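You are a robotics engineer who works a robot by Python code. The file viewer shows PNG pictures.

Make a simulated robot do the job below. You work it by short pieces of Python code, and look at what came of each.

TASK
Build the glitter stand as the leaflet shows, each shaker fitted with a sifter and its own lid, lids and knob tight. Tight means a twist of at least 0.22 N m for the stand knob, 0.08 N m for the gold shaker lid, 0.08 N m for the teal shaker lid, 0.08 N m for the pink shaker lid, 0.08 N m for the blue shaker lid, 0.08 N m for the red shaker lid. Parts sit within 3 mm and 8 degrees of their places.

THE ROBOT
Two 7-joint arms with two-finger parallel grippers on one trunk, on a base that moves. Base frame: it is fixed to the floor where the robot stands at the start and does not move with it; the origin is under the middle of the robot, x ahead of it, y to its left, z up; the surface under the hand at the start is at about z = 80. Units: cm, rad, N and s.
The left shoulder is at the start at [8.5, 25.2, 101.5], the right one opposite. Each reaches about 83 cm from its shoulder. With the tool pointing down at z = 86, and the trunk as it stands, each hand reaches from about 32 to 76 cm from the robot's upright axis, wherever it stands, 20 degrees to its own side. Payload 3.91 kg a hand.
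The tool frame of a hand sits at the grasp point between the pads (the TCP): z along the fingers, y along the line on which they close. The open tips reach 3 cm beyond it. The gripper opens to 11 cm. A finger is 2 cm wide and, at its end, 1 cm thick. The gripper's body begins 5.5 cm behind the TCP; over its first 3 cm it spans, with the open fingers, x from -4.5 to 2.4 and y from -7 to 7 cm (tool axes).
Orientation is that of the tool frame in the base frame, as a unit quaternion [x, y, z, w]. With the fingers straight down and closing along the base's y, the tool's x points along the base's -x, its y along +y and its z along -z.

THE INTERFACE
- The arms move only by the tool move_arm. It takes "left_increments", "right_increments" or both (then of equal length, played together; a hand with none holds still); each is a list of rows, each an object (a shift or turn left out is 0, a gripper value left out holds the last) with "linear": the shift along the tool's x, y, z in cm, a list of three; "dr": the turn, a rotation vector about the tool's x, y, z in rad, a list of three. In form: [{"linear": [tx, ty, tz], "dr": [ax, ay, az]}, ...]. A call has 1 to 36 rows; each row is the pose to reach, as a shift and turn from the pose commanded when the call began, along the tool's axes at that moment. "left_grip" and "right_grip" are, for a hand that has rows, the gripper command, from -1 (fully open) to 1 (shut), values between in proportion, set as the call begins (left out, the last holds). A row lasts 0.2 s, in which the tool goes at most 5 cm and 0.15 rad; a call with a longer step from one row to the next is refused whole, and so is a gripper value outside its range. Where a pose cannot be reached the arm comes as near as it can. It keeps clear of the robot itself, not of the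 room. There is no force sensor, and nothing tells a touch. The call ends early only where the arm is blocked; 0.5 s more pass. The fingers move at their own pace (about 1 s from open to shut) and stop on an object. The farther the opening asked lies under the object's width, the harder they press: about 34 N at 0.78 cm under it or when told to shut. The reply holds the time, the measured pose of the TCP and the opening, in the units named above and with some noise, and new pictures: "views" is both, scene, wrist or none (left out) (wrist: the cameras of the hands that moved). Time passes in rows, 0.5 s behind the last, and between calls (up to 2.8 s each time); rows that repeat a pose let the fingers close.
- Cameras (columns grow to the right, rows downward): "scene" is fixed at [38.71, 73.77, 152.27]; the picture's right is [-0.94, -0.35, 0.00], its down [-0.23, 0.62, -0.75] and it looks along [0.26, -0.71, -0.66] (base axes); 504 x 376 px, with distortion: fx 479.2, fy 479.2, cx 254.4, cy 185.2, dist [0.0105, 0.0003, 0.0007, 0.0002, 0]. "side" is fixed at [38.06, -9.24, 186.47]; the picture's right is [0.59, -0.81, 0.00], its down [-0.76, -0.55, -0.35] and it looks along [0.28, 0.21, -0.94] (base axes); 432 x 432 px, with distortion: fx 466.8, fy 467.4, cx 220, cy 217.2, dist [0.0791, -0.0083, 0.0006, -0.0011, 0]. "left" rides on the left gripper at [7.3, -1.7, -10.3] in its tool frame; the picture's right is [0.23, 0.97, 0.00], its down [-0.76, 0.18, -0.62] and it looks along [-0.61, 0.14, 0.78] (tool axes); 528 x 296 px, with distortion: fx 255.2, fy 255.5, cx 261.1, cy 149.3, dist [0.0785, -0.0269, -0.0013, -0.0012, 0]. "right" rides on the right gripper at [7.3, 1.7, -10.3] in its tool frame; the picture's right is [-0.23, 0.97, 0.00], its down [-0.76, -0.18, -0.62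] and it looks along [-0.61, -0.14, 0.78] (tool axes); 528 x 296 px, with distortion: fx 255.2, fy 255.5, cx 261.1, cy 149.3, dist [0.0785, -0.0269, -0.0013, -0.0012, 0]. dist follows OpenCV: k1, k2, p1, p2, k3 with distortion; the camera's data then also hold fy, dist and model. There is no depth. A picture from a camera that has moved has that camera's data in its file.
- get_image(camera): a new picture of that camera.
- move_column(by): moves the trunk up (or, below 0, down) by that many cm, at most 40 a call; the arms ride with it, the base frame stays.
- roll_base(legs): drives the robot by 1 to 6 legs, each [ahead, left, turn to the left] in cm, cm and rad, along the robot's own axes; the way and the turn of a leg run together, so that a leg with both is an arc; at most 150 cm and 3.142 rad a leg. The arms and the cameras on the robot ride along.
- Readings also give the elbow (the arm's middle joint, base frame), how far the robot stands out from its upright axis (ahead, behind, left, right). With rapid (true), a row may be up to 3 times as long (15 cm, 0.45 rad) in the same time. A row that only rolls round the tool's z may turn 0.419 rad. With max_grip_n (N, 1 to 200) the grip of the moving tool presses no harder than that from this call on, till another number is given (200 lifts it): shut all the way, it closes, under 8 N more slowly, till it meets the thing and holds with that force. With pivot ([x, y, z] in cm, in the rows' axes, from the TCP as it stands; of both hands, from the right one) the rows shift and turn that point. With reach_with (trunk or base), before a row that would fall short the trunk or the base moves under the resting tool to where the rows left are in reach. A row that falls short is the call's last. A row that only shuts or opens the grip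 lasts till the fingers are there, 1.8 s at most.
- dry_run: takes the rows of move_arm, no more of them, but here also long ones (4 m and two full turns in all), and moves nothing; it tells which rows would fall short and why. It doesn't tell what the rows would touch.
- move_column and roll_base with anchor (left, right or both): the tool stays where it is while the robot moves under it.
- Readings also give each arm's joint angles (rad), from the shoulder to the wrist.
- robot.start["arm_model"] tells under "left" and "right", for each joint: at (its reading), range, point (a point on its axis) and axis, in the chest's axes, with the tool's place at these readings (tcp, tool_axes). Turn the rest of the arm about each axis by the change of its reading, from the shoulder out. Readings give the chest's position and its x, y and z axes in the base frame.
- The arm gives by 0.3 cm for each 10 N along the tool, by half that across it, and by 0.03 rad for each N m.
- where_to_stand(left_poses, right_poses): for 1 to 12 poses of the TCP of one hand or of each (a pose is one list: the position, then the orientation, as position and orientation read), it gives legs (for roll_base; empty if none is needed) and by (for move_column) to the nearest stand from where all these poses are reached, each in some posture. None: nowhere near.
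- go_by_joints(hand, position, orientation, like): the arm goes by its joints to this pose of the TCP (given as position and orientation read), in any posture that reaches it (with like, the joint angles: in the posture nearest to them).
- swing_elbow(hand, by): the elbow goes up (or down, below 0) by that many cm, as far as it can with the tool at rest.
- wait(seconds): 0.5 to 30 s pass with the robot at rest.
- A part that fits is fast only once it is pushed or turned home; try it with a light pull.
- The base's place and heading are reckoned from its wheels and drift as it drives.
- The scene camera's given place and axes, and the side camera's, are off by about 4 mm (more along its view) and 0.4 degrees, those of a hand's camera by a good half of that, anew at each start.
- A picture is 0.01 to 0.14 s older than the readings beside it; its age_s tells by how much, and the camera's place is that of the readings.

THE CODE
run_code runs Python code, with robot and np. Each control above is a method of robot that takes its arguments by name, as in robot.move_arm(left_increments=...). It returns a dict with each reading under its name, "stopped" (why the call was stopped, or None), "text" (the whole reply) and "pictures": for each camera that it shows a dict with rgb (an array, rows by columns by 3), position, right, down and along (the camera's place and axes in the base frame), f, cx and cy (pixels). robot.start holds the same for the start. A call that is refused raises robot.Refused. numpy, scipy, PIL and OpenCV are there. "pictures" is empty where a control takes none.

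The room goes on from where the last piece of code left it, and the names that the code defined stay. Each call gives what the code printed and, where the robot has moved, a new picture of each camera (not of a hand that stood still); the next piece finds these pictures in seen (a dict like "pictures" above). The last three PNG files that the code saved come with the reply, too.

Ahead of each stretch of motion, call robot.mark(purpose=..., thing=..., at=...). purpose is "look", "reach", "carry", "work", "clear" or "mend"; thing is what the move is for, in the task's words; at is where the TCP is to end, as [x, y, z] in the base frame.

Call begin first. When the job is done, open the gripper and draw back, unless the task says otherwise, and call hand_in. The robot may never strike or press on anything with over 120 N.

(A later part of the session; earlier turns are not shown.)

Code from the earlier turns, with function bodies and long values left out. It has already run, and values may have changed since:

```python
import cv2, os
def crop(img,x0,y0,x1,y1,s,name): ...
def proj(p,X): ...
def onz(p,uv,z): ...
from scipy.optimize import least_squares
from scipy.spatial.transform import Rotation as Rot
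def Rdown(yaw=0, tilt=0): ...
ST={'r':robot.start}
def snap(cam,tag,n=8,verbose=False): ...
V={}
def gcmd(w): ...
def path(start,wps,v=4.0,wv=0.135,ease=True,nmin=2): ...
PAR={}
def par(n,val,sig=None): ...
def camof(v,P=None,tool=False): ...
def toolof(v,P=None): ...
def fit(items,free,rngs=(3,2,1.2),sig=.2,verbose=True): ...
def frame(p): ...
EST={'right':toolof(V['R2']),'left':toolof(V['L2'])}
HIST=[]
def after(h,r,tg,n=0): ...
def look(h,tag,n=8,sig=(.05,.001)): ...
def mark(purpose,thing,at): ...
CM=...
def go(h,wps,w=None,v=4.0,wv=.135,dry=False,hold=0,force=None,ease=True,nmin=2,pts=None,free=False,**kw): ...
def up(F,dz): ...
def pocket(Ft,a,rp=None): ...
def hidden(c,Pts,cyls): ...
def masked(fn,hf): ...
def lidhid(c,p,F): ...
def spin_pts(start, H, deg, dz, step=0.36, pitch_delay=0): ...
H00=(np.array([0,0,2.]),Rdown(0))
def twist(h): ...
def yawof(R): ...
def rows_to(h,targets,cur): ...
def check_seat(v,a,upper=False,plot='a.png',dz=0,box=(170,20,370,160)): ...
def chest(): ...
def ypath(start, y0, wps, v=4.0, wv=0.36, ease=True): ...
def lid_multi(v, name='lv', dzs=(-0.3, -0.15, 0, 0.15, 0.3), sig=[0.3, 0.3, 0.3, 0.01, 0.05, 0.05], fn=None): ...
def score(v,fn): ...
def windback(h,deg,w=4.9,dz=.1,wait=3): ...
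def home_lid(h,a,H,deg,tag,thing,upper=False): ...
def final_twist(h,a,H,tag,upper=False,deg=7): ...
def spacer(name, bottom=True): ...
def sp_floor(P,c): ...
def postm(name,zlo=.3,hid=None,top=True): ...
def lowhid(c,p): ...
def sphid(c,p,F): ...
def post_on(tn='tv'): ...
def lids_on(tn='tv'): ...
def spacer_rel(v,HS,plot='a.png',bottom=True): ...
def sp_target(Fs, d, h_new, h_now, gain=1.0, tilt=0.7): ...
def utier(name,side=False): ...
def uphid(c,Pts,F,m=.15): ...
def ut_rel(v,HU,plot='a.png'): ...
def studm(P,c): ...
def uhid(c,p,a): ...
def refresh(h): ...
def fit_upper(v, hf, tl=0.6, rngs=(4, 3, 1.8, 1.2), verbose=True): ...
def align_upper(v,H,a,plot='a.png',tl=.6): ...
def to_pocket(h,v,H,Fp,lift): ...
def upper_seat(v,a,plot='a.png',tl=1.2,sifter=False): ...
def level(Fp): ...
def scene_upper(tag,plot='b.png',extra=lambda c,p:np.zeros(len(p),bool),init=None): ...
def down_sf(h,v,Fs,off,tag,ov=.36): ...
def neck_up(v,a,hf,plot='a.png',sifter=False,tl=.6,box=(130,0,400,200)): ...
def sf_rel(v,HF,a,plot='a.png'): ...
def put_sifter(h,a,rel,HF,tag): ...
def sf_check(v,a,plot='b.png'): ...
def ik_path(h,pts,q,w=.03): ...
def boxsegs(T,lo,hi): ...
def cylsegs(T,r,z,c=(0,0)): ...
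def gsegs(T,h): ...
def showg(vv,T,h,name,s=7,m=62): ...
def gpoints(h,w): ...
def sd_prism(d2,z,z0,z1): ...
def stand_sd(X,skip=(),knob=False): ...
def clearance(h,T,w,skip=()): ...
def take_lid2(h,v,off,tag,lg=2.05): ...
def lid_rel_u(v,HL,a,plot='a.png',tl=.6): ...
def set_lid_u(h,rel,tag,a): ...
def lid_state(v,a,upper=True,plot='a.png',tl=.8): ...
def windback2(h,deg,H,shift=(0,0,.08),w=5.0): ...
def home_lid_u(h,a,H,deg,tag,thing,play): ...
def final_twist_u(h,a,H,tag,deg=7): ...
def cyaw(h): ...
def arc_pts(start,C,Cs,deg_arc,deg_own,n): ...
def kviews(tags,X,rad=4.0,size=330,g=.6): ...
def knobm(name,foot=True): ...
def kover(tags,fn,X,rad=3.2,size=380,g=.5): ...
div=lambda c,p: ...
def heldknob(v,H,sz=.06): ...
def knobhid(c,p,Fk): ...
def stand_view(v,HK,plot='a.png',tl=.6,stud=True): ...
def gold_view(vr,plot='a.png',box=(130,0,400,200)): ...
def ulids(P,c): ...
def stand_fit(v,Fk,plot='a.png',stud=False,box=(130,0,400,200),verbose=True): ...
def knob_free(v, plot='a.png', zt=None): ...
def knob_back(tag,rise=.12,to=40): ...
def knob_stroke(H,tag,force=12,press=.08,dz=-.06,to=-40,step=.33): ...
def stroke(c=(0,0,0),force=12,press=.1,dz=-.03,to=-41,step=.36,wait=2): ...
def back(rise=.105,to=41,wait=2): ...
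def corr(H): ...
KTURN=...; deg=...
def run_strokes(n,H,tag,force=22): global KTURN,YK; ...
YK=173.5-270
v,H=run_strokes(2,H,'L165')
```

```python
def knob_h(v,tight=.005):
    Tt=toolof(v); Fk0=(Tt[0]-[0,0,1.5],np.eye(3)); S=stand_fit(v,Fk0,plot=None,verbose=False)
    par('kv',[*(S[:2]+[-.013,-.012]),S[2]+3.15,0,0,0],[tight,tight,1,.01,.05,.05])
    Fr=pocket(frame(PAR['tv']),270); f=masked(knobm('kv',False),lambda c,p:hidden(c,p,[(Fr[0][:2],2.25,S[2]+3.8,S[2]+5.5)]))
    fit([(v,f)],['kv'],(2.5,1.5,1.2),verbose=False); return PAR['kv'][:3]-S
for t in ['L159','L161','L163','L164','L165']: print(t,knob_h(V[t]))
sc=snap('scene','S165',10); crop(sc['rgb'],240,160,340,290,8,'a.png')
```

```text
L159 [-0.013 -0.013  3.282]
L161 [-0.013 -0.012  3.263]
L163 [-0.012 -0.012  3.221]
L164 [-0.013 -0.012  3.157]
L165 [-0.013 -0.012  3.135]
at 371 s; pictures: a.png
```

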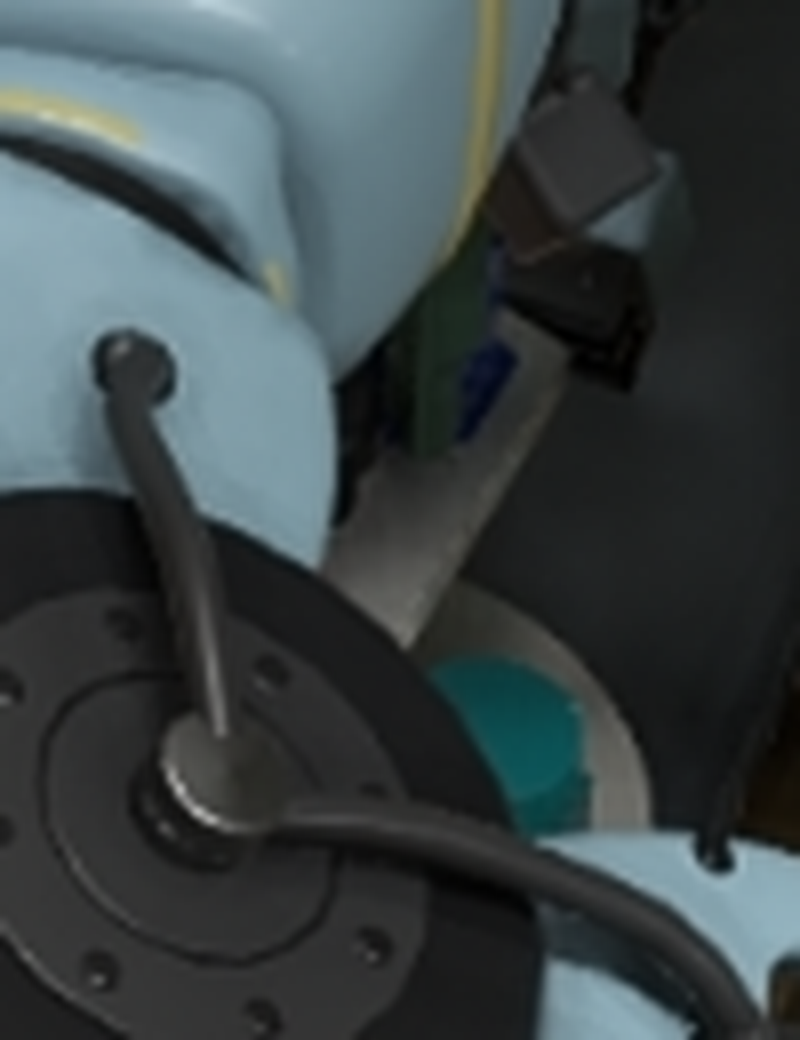

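```python
KZ=3.08
v,H=run_strokes(2,H,'L166'); print(knob_h(v))
```

```text
t=372.9 left rows=7 p=[55.878 18.565 97.987] w=3.22 err=[-0.158  0.015 -0.013] rot=[-0.003  0.    -0.006] q=[2.489, 0.41, -1.457, 1.885, 1.92, -1.698, -0.88] chest=[19.57, 13.05, 103.06]
twist -0.006
t=375.0 left rows=7 p=[55.883 18.497 98.121] w=3.96 err=[-0.154 -0.053  0.021] rot=[ 0.003 -0.001  0.004] q=[2.644, 0.408, -1.632, 1.881, 2.014, -1.566, 0.485] chest=[19.6, 13.06, 103.06]
t=377.3 left rows=7 p=[55.86  18.638 97.956] w=3.23 err=[-0.176  0.088 -0.019] rot=[-0.003 -0.001 -0.003] q=[2.498, 0.41, -1.463, 1.885, 1.925, -1.695, -0.88] chest=[19.78, 13.04, 102.89]
twist -0.0031
t=379.4 left rows=7 p=[56.009 18.611 98.064] w=3.97 err=[-0.027  0.062 -0.011] rot=[0.001 0.    0.005] q=[2.639, 0.41, -1.627, 1.88, 2.012, -1.569, 0.485] chest=[19.79, 13.06, 103.1]
  tiers [ 55.934  18.615  93.387 173.677] 170.96 knob rel [-0.    -0.018  3.088] in tool [ 0.03  -0.072  1.589]
646.2
[-0.012 -0.012  3.112]
at 379 s; pictures: scene, side, a.png
```

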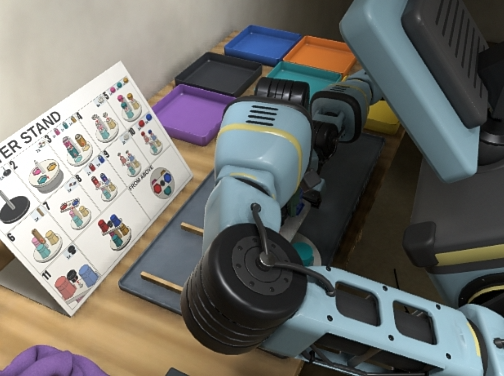

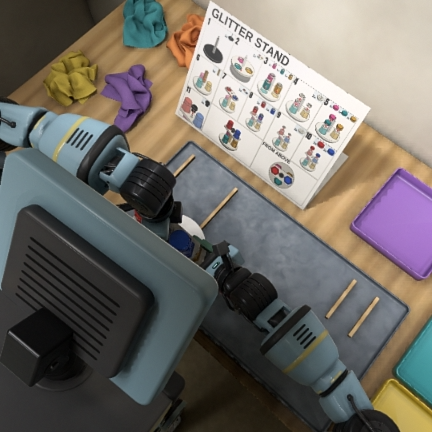

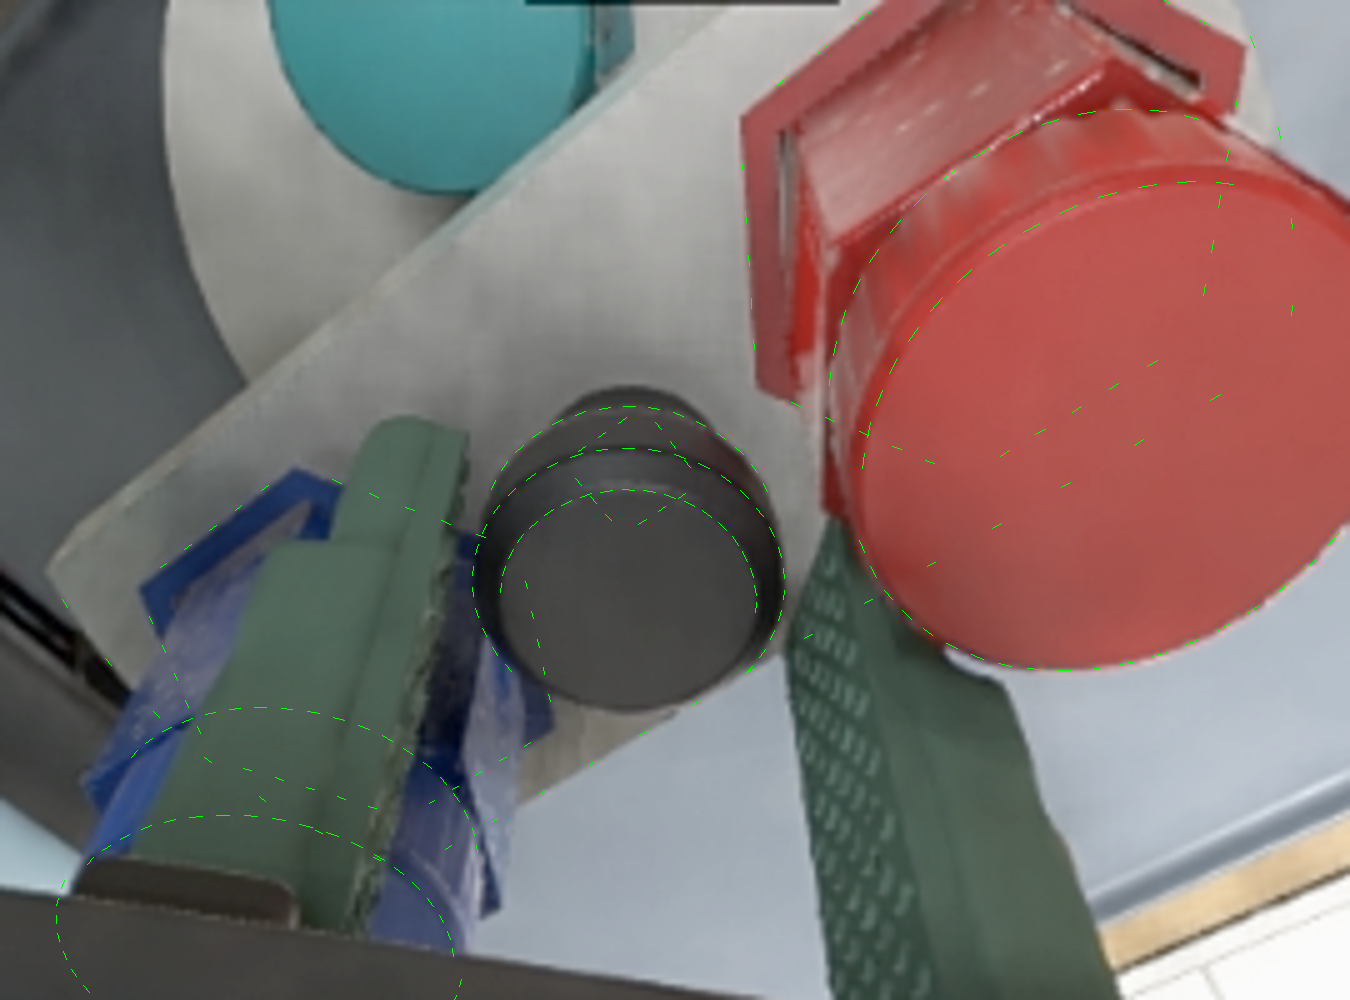

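```python
KZ=3.03
v,H=run_strokes(3,H,'L167'); print(knob_h(v))
```

```text
t=381.7 left rows=7 p=[55.869 18.704 97.965] w=3.27 err=[-0.117  0.17   0.051] rot=[-0.001  0.001  0.003] q=[2.491, 0.408, -1.459, 1.883, 1.922, -1.7, -0.873] chest=[19.75, 13.06, 103.12]
twist 0.0031
t=383.7 left rows=7 p=[55.904 18.627 97.937] w=3.99 err=[-0.082  0.094 -0.078] rot=[ 0.003 -0.001  0.001] q=[2.635, 0.412, -1.634, 1.887, 2.007, -1.562, 0.483] chest=[19.71, 12.98, 103.24]
t=385.9 left rows=7 p=[55.935 18.639 97.822] w=3.21 err=[-0.051  0.105 -0.067] rot=[-0.001 -0.002  0.002] q=[2.492, 0.412, -1.464, 1.888, 1.918, -1.693, -0.874] chest=[19.74, 13.08, 103.03]
twist 0.0016
t=388.0 left rows=7 p=[56.038 18.643 97.966] w=3.93 err=[ 0.052  0.11  -0.024] rot=[0.001 0.001 0.005] q=[2.646, 0.41, -1.634, 1.881, 2.018, -1.562, 0.485] chest=[19.8, 13.05, 102.9]
t=390.3 left rows=7 p=[55.973 18.581 97.994] w=3.29 err=[-0.013  0.048  0.129] rot=[ 0.     0.001 -0.007] q=[2.478, 0.408, -1.461, 1.888, 1.911, -1.696, -0.88] chest=[19.64, 12.93, 103.31]
twist -0.0072
t=392.5 left rows=7 p=[55.908 18.625 97.924] w=3.98 err=[-0.078  0.091 -0.041] rot=[0.001 0.002 0.001] q=[2.634, 0.41, -1.628, 1.883, 2.011, -1.566, 0.483] chest=[19.66, 13.06, 103.15]
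  tiers [ 55.942  18.615  93.399 173.839] 170.98 knob rel [-0.016 -0.003  3.014] in tool [-0.024  0.009  1.511]
889.2
[-0.012 -0.011  2.999]
at 393 s; pictures: scene, side, a.png
```

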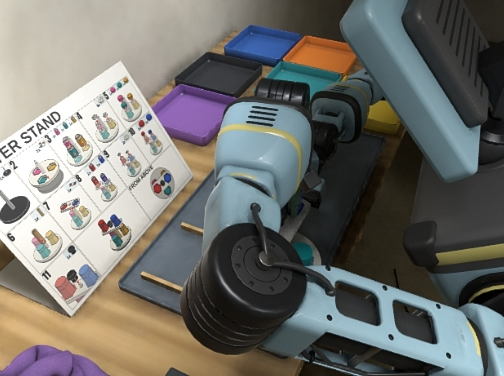

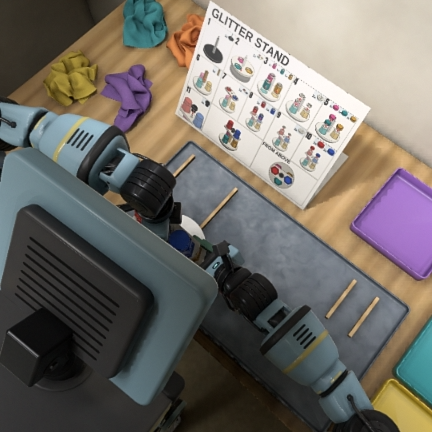

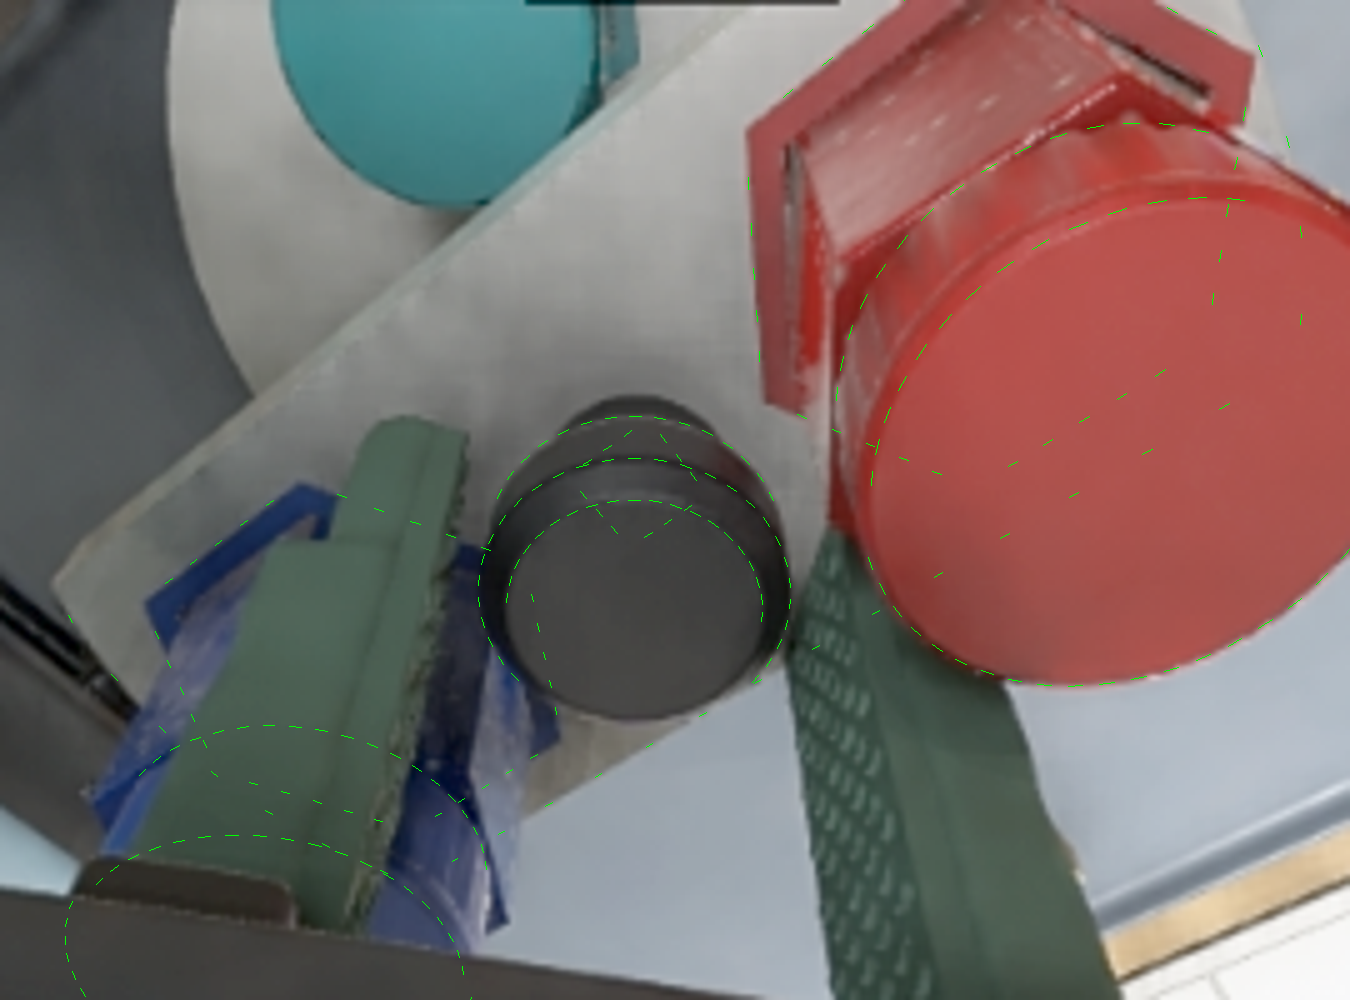

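```python
def run_strokes(n,H,tag,force=22):
    global KTURN,YK
    for i in range(n):
        deg,t=stroke(corr(H) if i==0 else (0,0,0),force=force,to=-40.5,dz=-.025); KTURN+=deg
        if t>.005: print('LAG'); break
        back(to=40.5,rise=.1)
    v=look('left',tag); H=knob_free(v); print(KTURN); return v,H
KZ=2.96; YK=173.8-270
v,H=run_strokes(2,H,'L168'); print(knob_h(v))
```

```text
t=394.8 left rows=7 p=[56.048 18.594 97.787] w=3.24 err=[ 0.05   0.067 -0.064] rot=[ 0.002 -0.001  0.   ] q=[2.487, 0.41, -1.464, 1.888, 1.915, -1.696, -0.869] chest=[19.66, 13.05, 103.19]
twist 0.0005
t=396.9 left rows=7 p=[55.908 18.715 97.961] w=3.95 err=[-0.09   0.187  0.01 ] rot=[-0.004  0.002  0.005] q=[2.639, 0.415, -1.632, 1.887, 2.014, -1.559, 0.49] chest=[19.67, 13.06, 103.13]
t=399.1 left rows=7 p=[55.993 18.715 97.893] w=3.29 err=[-0.005  0.188  0.067] rot=[0.001 0.004 0.004] q=[2.48, 0.408, -1.461, 1.885, 1.915, -1.698, -0.866] chest=[19.68, 13.11, 103.25]
twist 0.0044
t=401.2 left rows=7 p=[55.855 18.484 97.831] w=3.95 err=[-0.143 -0.043 -0.095] rot=[ 0.003 -0.001  0.004] q=[2.641, 0.41, -1.632, 1.885, 2.012, -1.564, 0.494] chest=[19.68, 13.08, 103.01]
  tiers [ 55.916  18.504  93.3   173.857] 171.14 knob rel [-0.023 -0.003  2.96 ] in tool [-0.01   0.037  1.571]
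1050.9
[-0.014 -0.012  2.949]
at 401 s; pictures: scene, side, a.png
```

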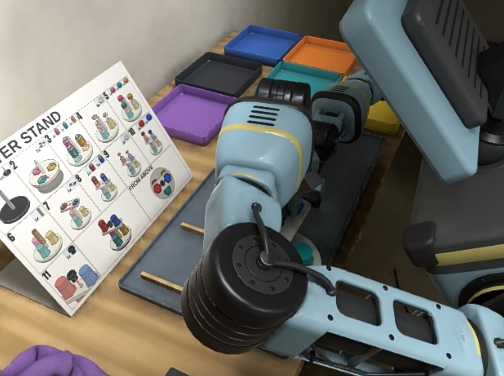

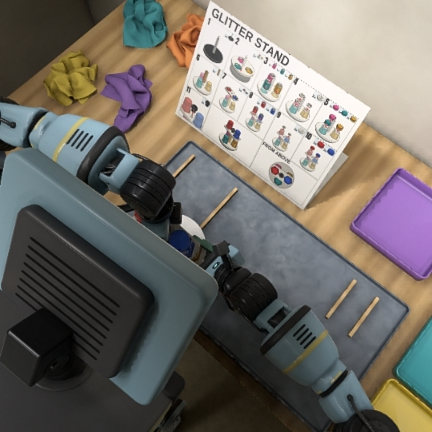

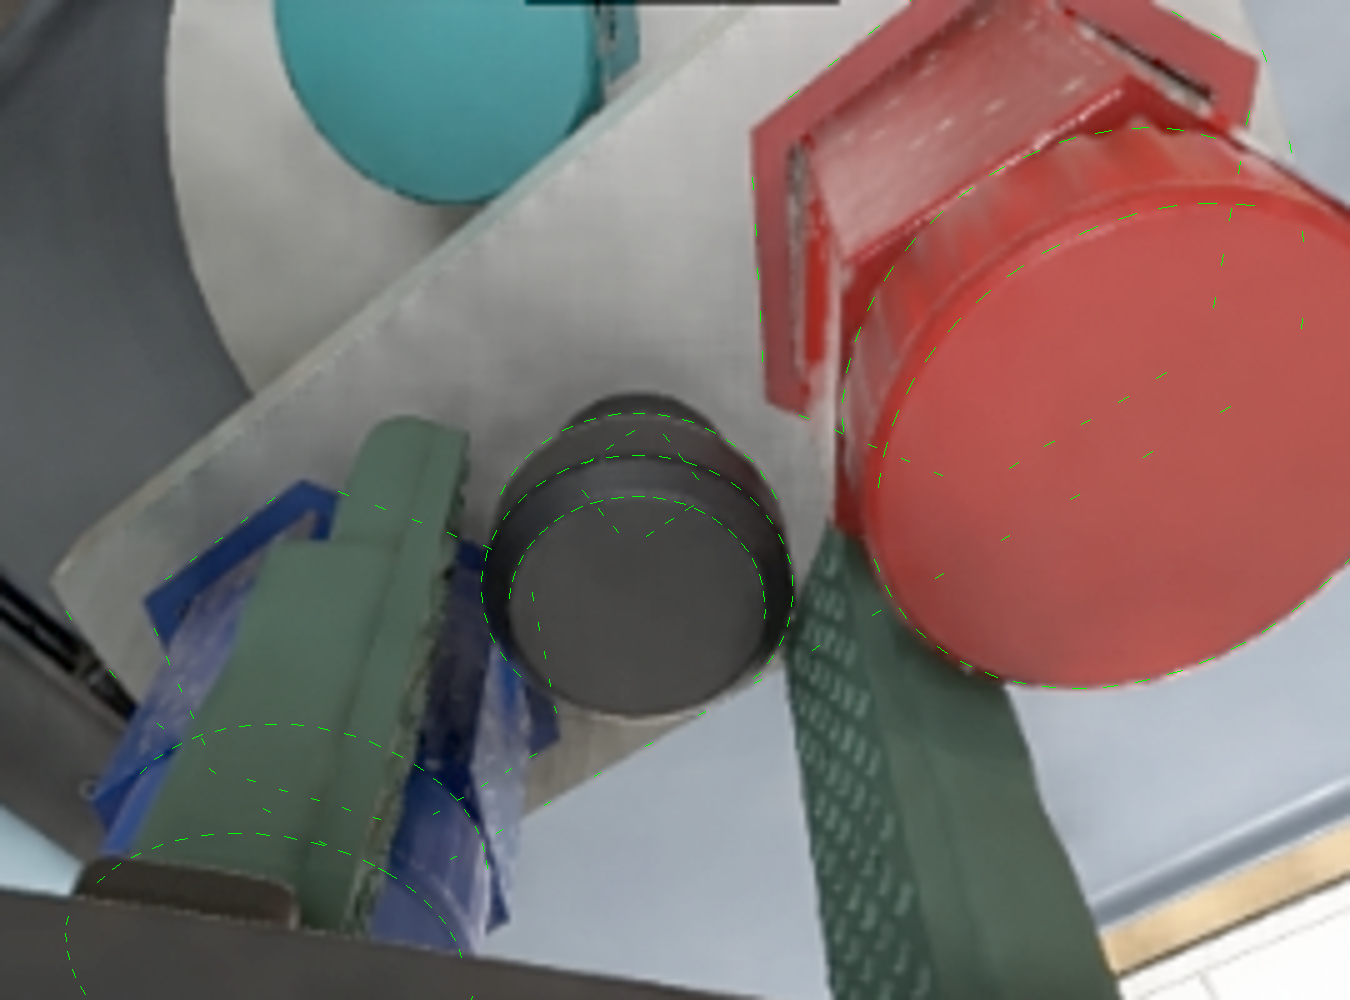

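```python
KZ=2.93
deg,t=stroke(corr(H),force=22,to=-40.5,dz=-.025,step=.3); KTURN+=deg
v=look('left','L169'); H=knob_free(v); print(KTURN)
refresh('right'); print('right rot',Rot.from_matrix(EST['right'][1]@CM['right'][1].T).as_rotvec())
```

```text
t=403.6 left rows=8 p=[56.03  18.615 97.788] w=3.28 err=[0.007 0.078 0.011] rot=[-0.001  0.003  0.006] q=[2.492, 0.41, -1.466, 1.883, 1.923, -1.693, -0.867] chest=[19.67, 13.08, 103.0]
twist 0.0055
  tiers [ 56.043  18.61   93.359 173.597] 171.06 knob rel [-0.035  0.028  2.89 ] in tool [ 0.004 -0.03   1.538]
1131.9
right [57.599 12.43  87.104] [57.634 12.374 87.104]
right rot [ 0.005  0.004 -0.002]
at 404 s; pictures: scene, left, side, a.png
```

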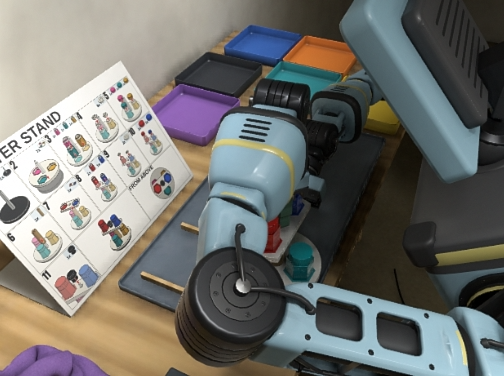

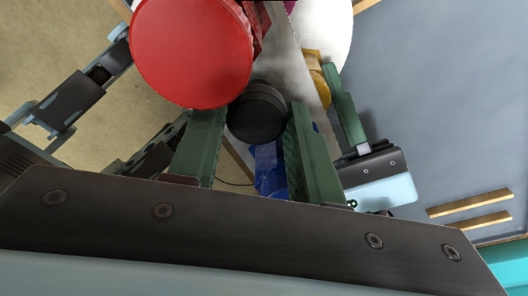

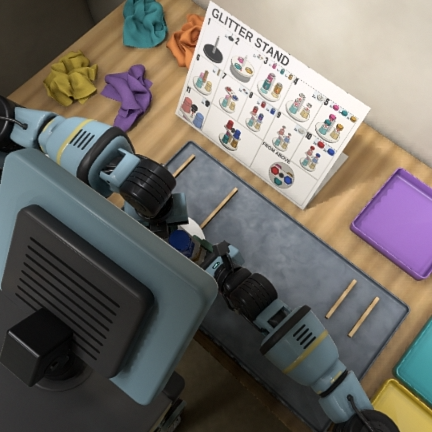

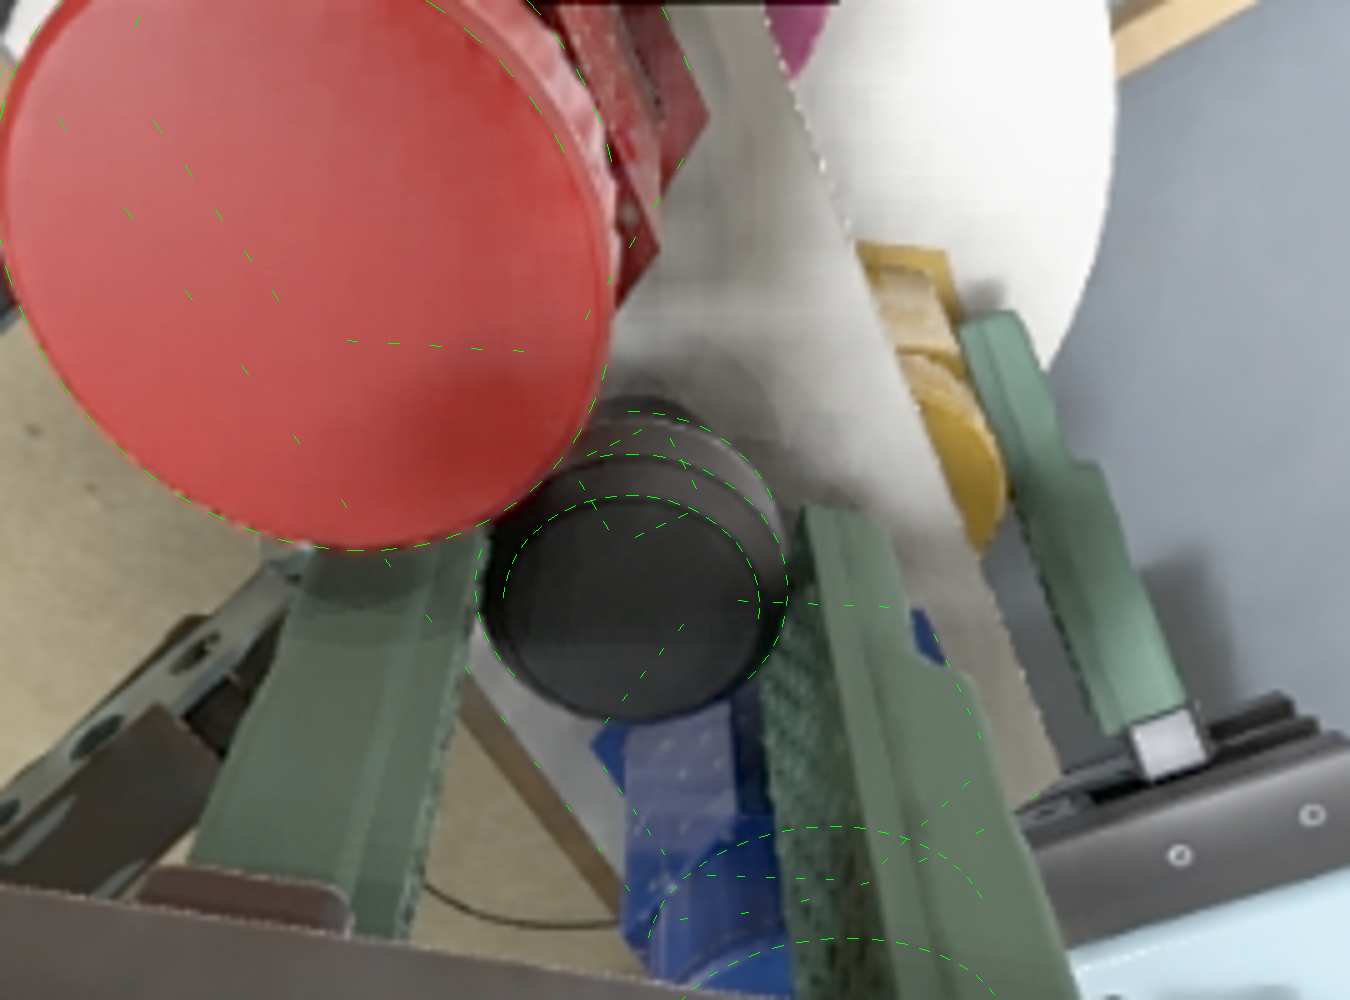

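```python
CMDY={'L160':-136.85,'L162':-136.85,'L169':cyaw('left')}
print(CMDY,[round(yawof(t[1][1]),2) for t in HIST if t[0]=='left'][-32:])
def bg_pose(va,vb,plot=None):
    # pose of the hand in view vb against the fixed room, with view va as reference
    ca=camof(va); ga=cv2.cvtColor(va['rgb'],cv2.COLOR_RGB2GRAY); gb=cv2.cvtColor(vb['rgb'],cv2.COLOR_RGB2GRAY)
    gb=np.clip(gb.astype(float)*ga[:200,400:].mean()/gb[:200,400:].mean(),0,255).astype(np.uint8)
    m=np.zeros_like(ga); m[5:236,424:524]=255; m[5:120,360:424]=255; m[5:158,3:120]=255; m[120:165,120:165]=255
    p0=cv2.goodFeaturesToTrack(ga,150,.01,4,mask=m); p1,s,e=cv2.calcOpticalFlowPyrLK(ga,gb,p0,None,winSize=(11,11),maxLevel=2)
    pb,s2,_=cv2.calcOpticalFlowPyrLK(gb,ga,p1,None,winSize=(11,11),maxLevel=2); ok=(s[:,0]>0)&(np.linalg.norm((pb-p0)[:,0],axis=1)<.15)
    a=p0[ok,0].astype(float); b=p1[ok,0].astype(float); X=np.where((a[:,0]>300)[:,None],onz(ca,a,81.5),onz(ca,a,15.))
    n0=PAR['n_'+vb['tag']].copy(); Tb=toolof(vb)
    def res(x):
        c=camof(vb,{**PAR,'n_'+vb['tag']:x}); return np.r_[((proj(c,X)-b)/.2).ravel(),(x[:3]-n0[:3])/.15]
    sol=least_squares(res,n0,loss='soft_l1'); T=toolof(vb,{**PAR,'n_'+vb['tag']:sol.x})
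    sd=np.sqrt(np.diag(np.linalg.inv(sol.jac.T@sol.jac)))
    return T,len(a),np.median(np.abs(sol.fun))*.2,sd[5]
def lag_bg(vb,cy,ref='L162'):
    T,n,e,sd=bg_pose(V[ref],vb); R=T[1]@Rdown(cy).T; r0=toolof(V[ref])[1]@Rdown(CMDY[ref]).T
    print(vb['tag'],'lag vs free stroke',np.round(Rot.from_matrix(R@r0.T).as_rotvec(),4),n,round(e,2),round(sd,4))
for t in('L160','L169'): lag_bg(V[t],CMDY[t])
```

```text
{'L160': -136.85, 'L162': -136.85, 'L169': np.float64(-136.7)} [np.float64(-88.0), np.float64(-88.0), np.float64(-57.8), np.float64(-57.8), np.float64(-57.8), np.float64(-136.85), np.float64(-56.85), np.float64(-136.85), np.float64(-56.85), np.float64(-137.85), np.float64(-55.85), np.float64(-137.85), np.float64(-55.85), np.float64(-137.0), np.float64(-56.0), np.float64(-137.0), np.float64(-56.0), np.float64(-137.0), np.float64(-56.0), np.float64(-137.0), np.float64(-56.0), np.float64(-137.0), np.float64(-56.0), np.float64(-137.0), np.float64(-56.0), np.float64(-137.0), np.float64(-56.0), np.float64(-136.7), np.float64(-55.7), np.float64(-136.7), np.float64(-55.7), np.float64(-136.7)]
L160 lag vs free stroke [-0.003  0.002  0.004] 70 0.13 0.0004
L169 lag vs free stroke [-0.004 -0.001  0.011] 70 0.14 0.0004
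at 404 s; pictures: none, as the robot has not moved
```

```python
st=CM['left']; Hc=(np.array([0,0,1.55]),H00[1])
go('left',None,pts=[st,st]+spin_pts(st,Hc,3.5,0,step=.05),w=0,force=32,rapid=True); print('twist',twist('left'))
v=look('left','L170'); H=knob_free(v); lag_bg(v,cyaw('left'))
refresh('right'); print('right rot',Rot.from_matrix(EST['right'][1]@CM['right'][1].T).as_rotvec())
```

```text
t=404.7 left rows=5 p=[56.069 18.666 97.908] w=3.22 err=[0.046 0.128 0.131] rot=[-0.001  0.002  0.019] q=[2.487, 0.41, -1.459, 1.883, 1.918, -1.7, -0.915] chest=[19.67, 13.09, 103.0]
twist 0.018767541921893015
  tiers [ 56.053  18.624  93.471 173.533] 171.22 knob rel [-0.032  0.022  2.896] in tool [-0.045 -0.015  1.541]
L170 lag vs free stroke [-0.001 -0.001  0.025] 72 0.16 0.0004
right [57.661 12.437 87.097] [57.634 12.374 87.104]
right rot [ 0.003  0.003 -0.003]
at 405 s; pictures: scene, side, a.png
```

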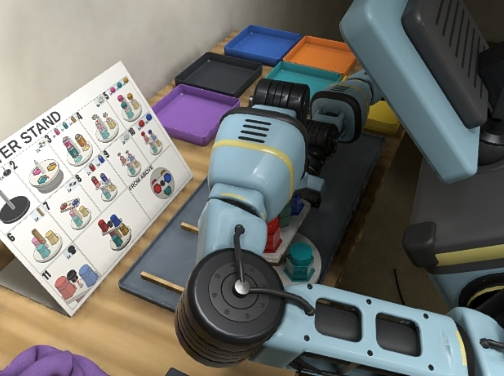

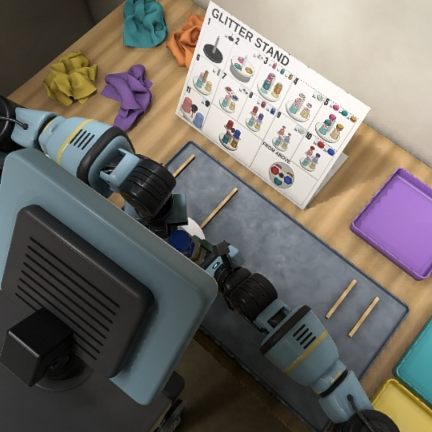

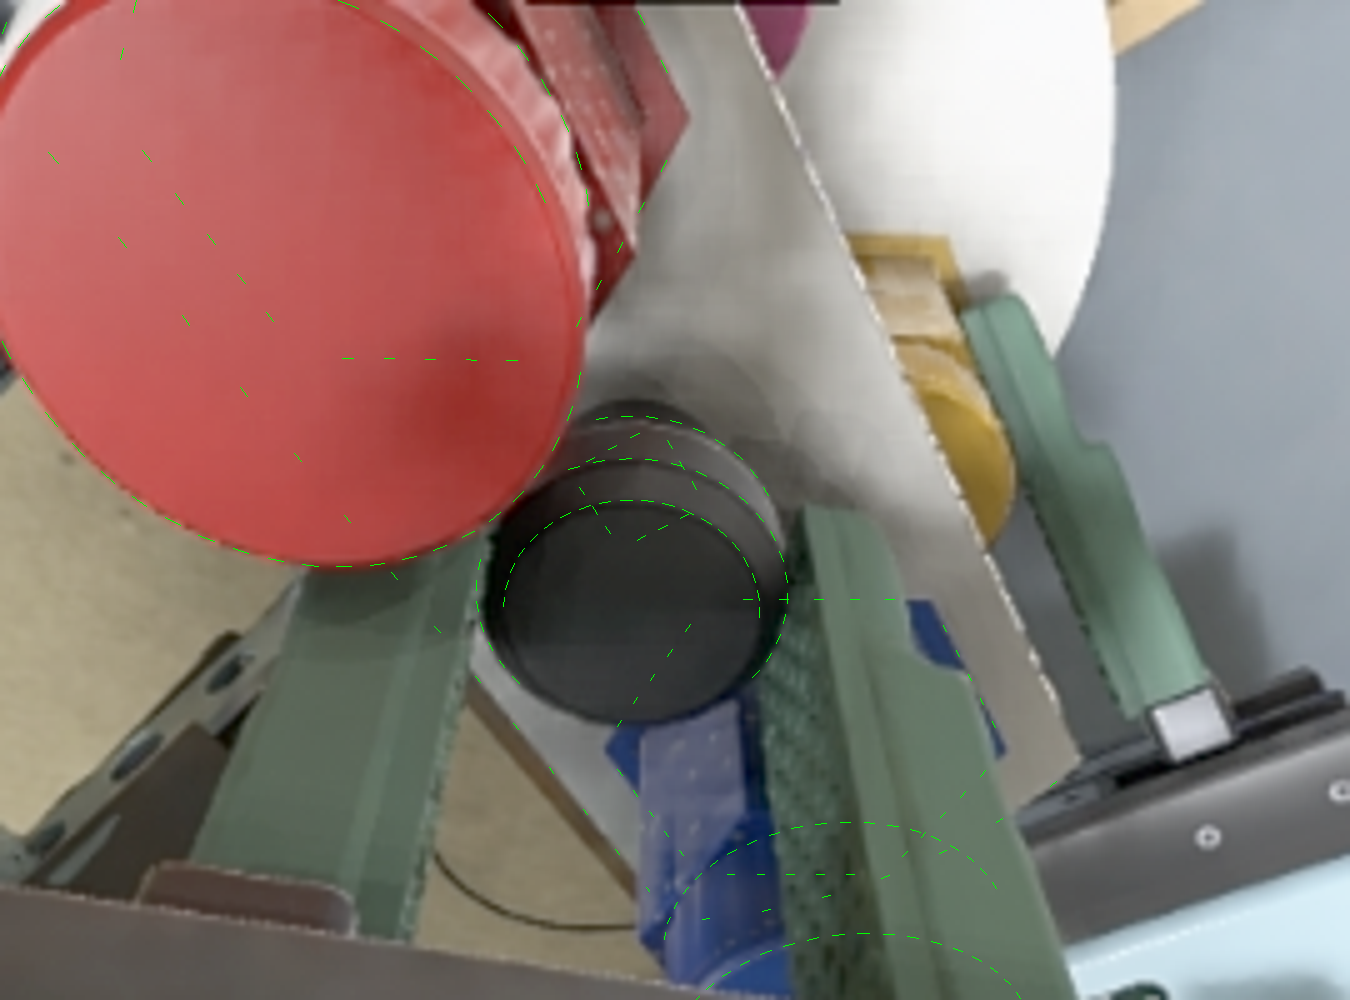

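```python
PAR['utier'][:4]=[55.95,18.6,93.39,173.6]; PAR['tier'][:4]=[55.95,18.58,83.37,171.1]
yl=cyaw('left'); sL=(CM['left'][0]+[0,0,.08],Rdown(yl+1.3)); P0=sL[0]
PL=[sL]*3+ypath(sL,yl+1.3,[(P0+[0,0,2.0],yl+7,1.5),(P0+[.3,.2,6.0],yl+14,2.6),(np.array([60.5,23.5,106.5]),-122),(np.array([65.,29.,107.5]),-122)],v=3.5,wv=.135)
sR=up(CM['right'],.06); zR=sR[1][:,2]
PR=[sR]*3+path(sR,[(sR[0]-zR*3.5,sR[1],1.6),(sR[0]-zR*11,sR[1]),(sR[0]-zR*15+[0,0,3.5],sR[1])],v=3.5)
n=max(len(PL),len(PR)); PL+=[PL[-1]]*(n-len(PL)); PR+=[PR[-1]]*(n-len(PR))
for a,b in zip(PL,PR): print(a[0],round(yawof(a[1])),min(clearance('left',a,4.6).values()),'|',b[0],min(clearance('right',b,6.).values()))
print(robot.dry_run(left_increments=rows_to('left',PL,CM['left']),right_increments=rows_to('right',PR,CM['right']))['text'])
```

```text
[56.023 18.538 97.857] -139 0.39 | [57.634 12.374 87.164] 0.69
[56.023 18.538 97.857] -139 0.39 | [57.634 12.374 87.164] 0.69
[56.023 18.538 97.857] -139 0.39 | [57.634 12.374 87.164] 0.69
[56.023 18.538 98.234] -138 0.46 | [57.603 12.123 87.299] 0.69
[56.023 18.538 99.402] -134 0.64 | [57.485 11.166 87.812] 0.69
[ 56.091  18.582 101.648] -130 0.89 | [57.276  9.465 88.723] 1.09
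[ 56.372  18.779 104.026] -126 2.29 | [56.942  6.743 89.992] 2.79
[ 58.117  20.725 105.522] -123 3.66 | [56.536  3.437 91.775] 4.2
[ 60.546  23.554 106.515] -122 4.66 | [56.258  1.17  94.097] 6.37
[ 62.601  26.021 107.139] -122 5.83 | [56.082 -0.261 96.528] 7.62
[ 64.266  28.078 107.451] -122 7.58 | [56.019 -0.771 97.706] 8.07
[ 65.   29.  107.5] -122 8.45 | [56.019 -0.771 97.706] 8.07
every row is in reach
at 405 s; pictures: scene, side
```

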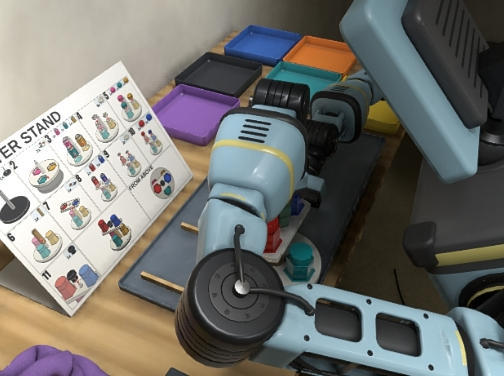

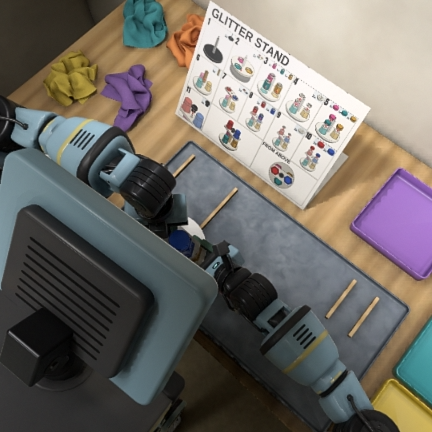

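```python
PL[:3]=[(sL[0],Rdown(yl+.9))]*3
mark('clear','glitter stand',PL[-1][0])
r=robot.move_arm(left_increments=rows_to('left',PL,CM['left']),right_increments=rows_to('right',PR,CM['right']),left_grip=gcmd(4.6),right_grip=gcmd(6.))
ST['r']=r
for hh_,P_ in(('left',PL),('right',PR)): after(hh_,r,P_[-1],len(P_)); CM[hh_]=(np.array(P_[-1][0]),P_[-1][1])
v=look('left','L171'); vr=look('right','R171')
sc=scene_upper('S171',plot=None); crop(sc['rgb'],215,160,335,310,7,'a.png')
crop(v['rgb'],130,0,400,200,5,'b.png'); crop(vr['rgb'],130,0,400,200,5,'c.png')
```

```text
t=408.0 left rows=12 p=[ 64.933  28.977 107.504] w=4.63 err=[-0.067 -0.023  0.004] rot=[ 0.004  0.004 -0.005] q=[2.611, 0.525, -1.45, 1.497, 1.943, -1.927, -1.072] chest=[19.72, 13.07, 102.99]
t=408.0 right rows=12 p=[55.861 -0.641 97.742] w=5.94 err=[-0.159  0.131  0.035] rot=[-0.004  0.    -0.002] q=[2.058, 1.196, -1.265, 2.248, -0.977, 0.771, -0.572] chest=[19.72, 13.07, 102.99]
   S171: n=53 med|e|=0.13 >0.6:0.08
   S171: n=40 med|e|=0.14 >0.6:0.10
   us [ 56.044  18.493  93.365 173.986   0.291  -0.007] +- [0.065 0.221 0.23  0.275 0.521 0.799]
   ls [ 56.075  18.238  83.159 170.208   0.007  -0.005] +- [0.034 0.118 0.153 0.362 0.05  0.05 ]
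upper-lower [-0.031  0.255 10.206]
at 408 s; pictures: scene, right, left, side, a.png, b.png, c.png
```

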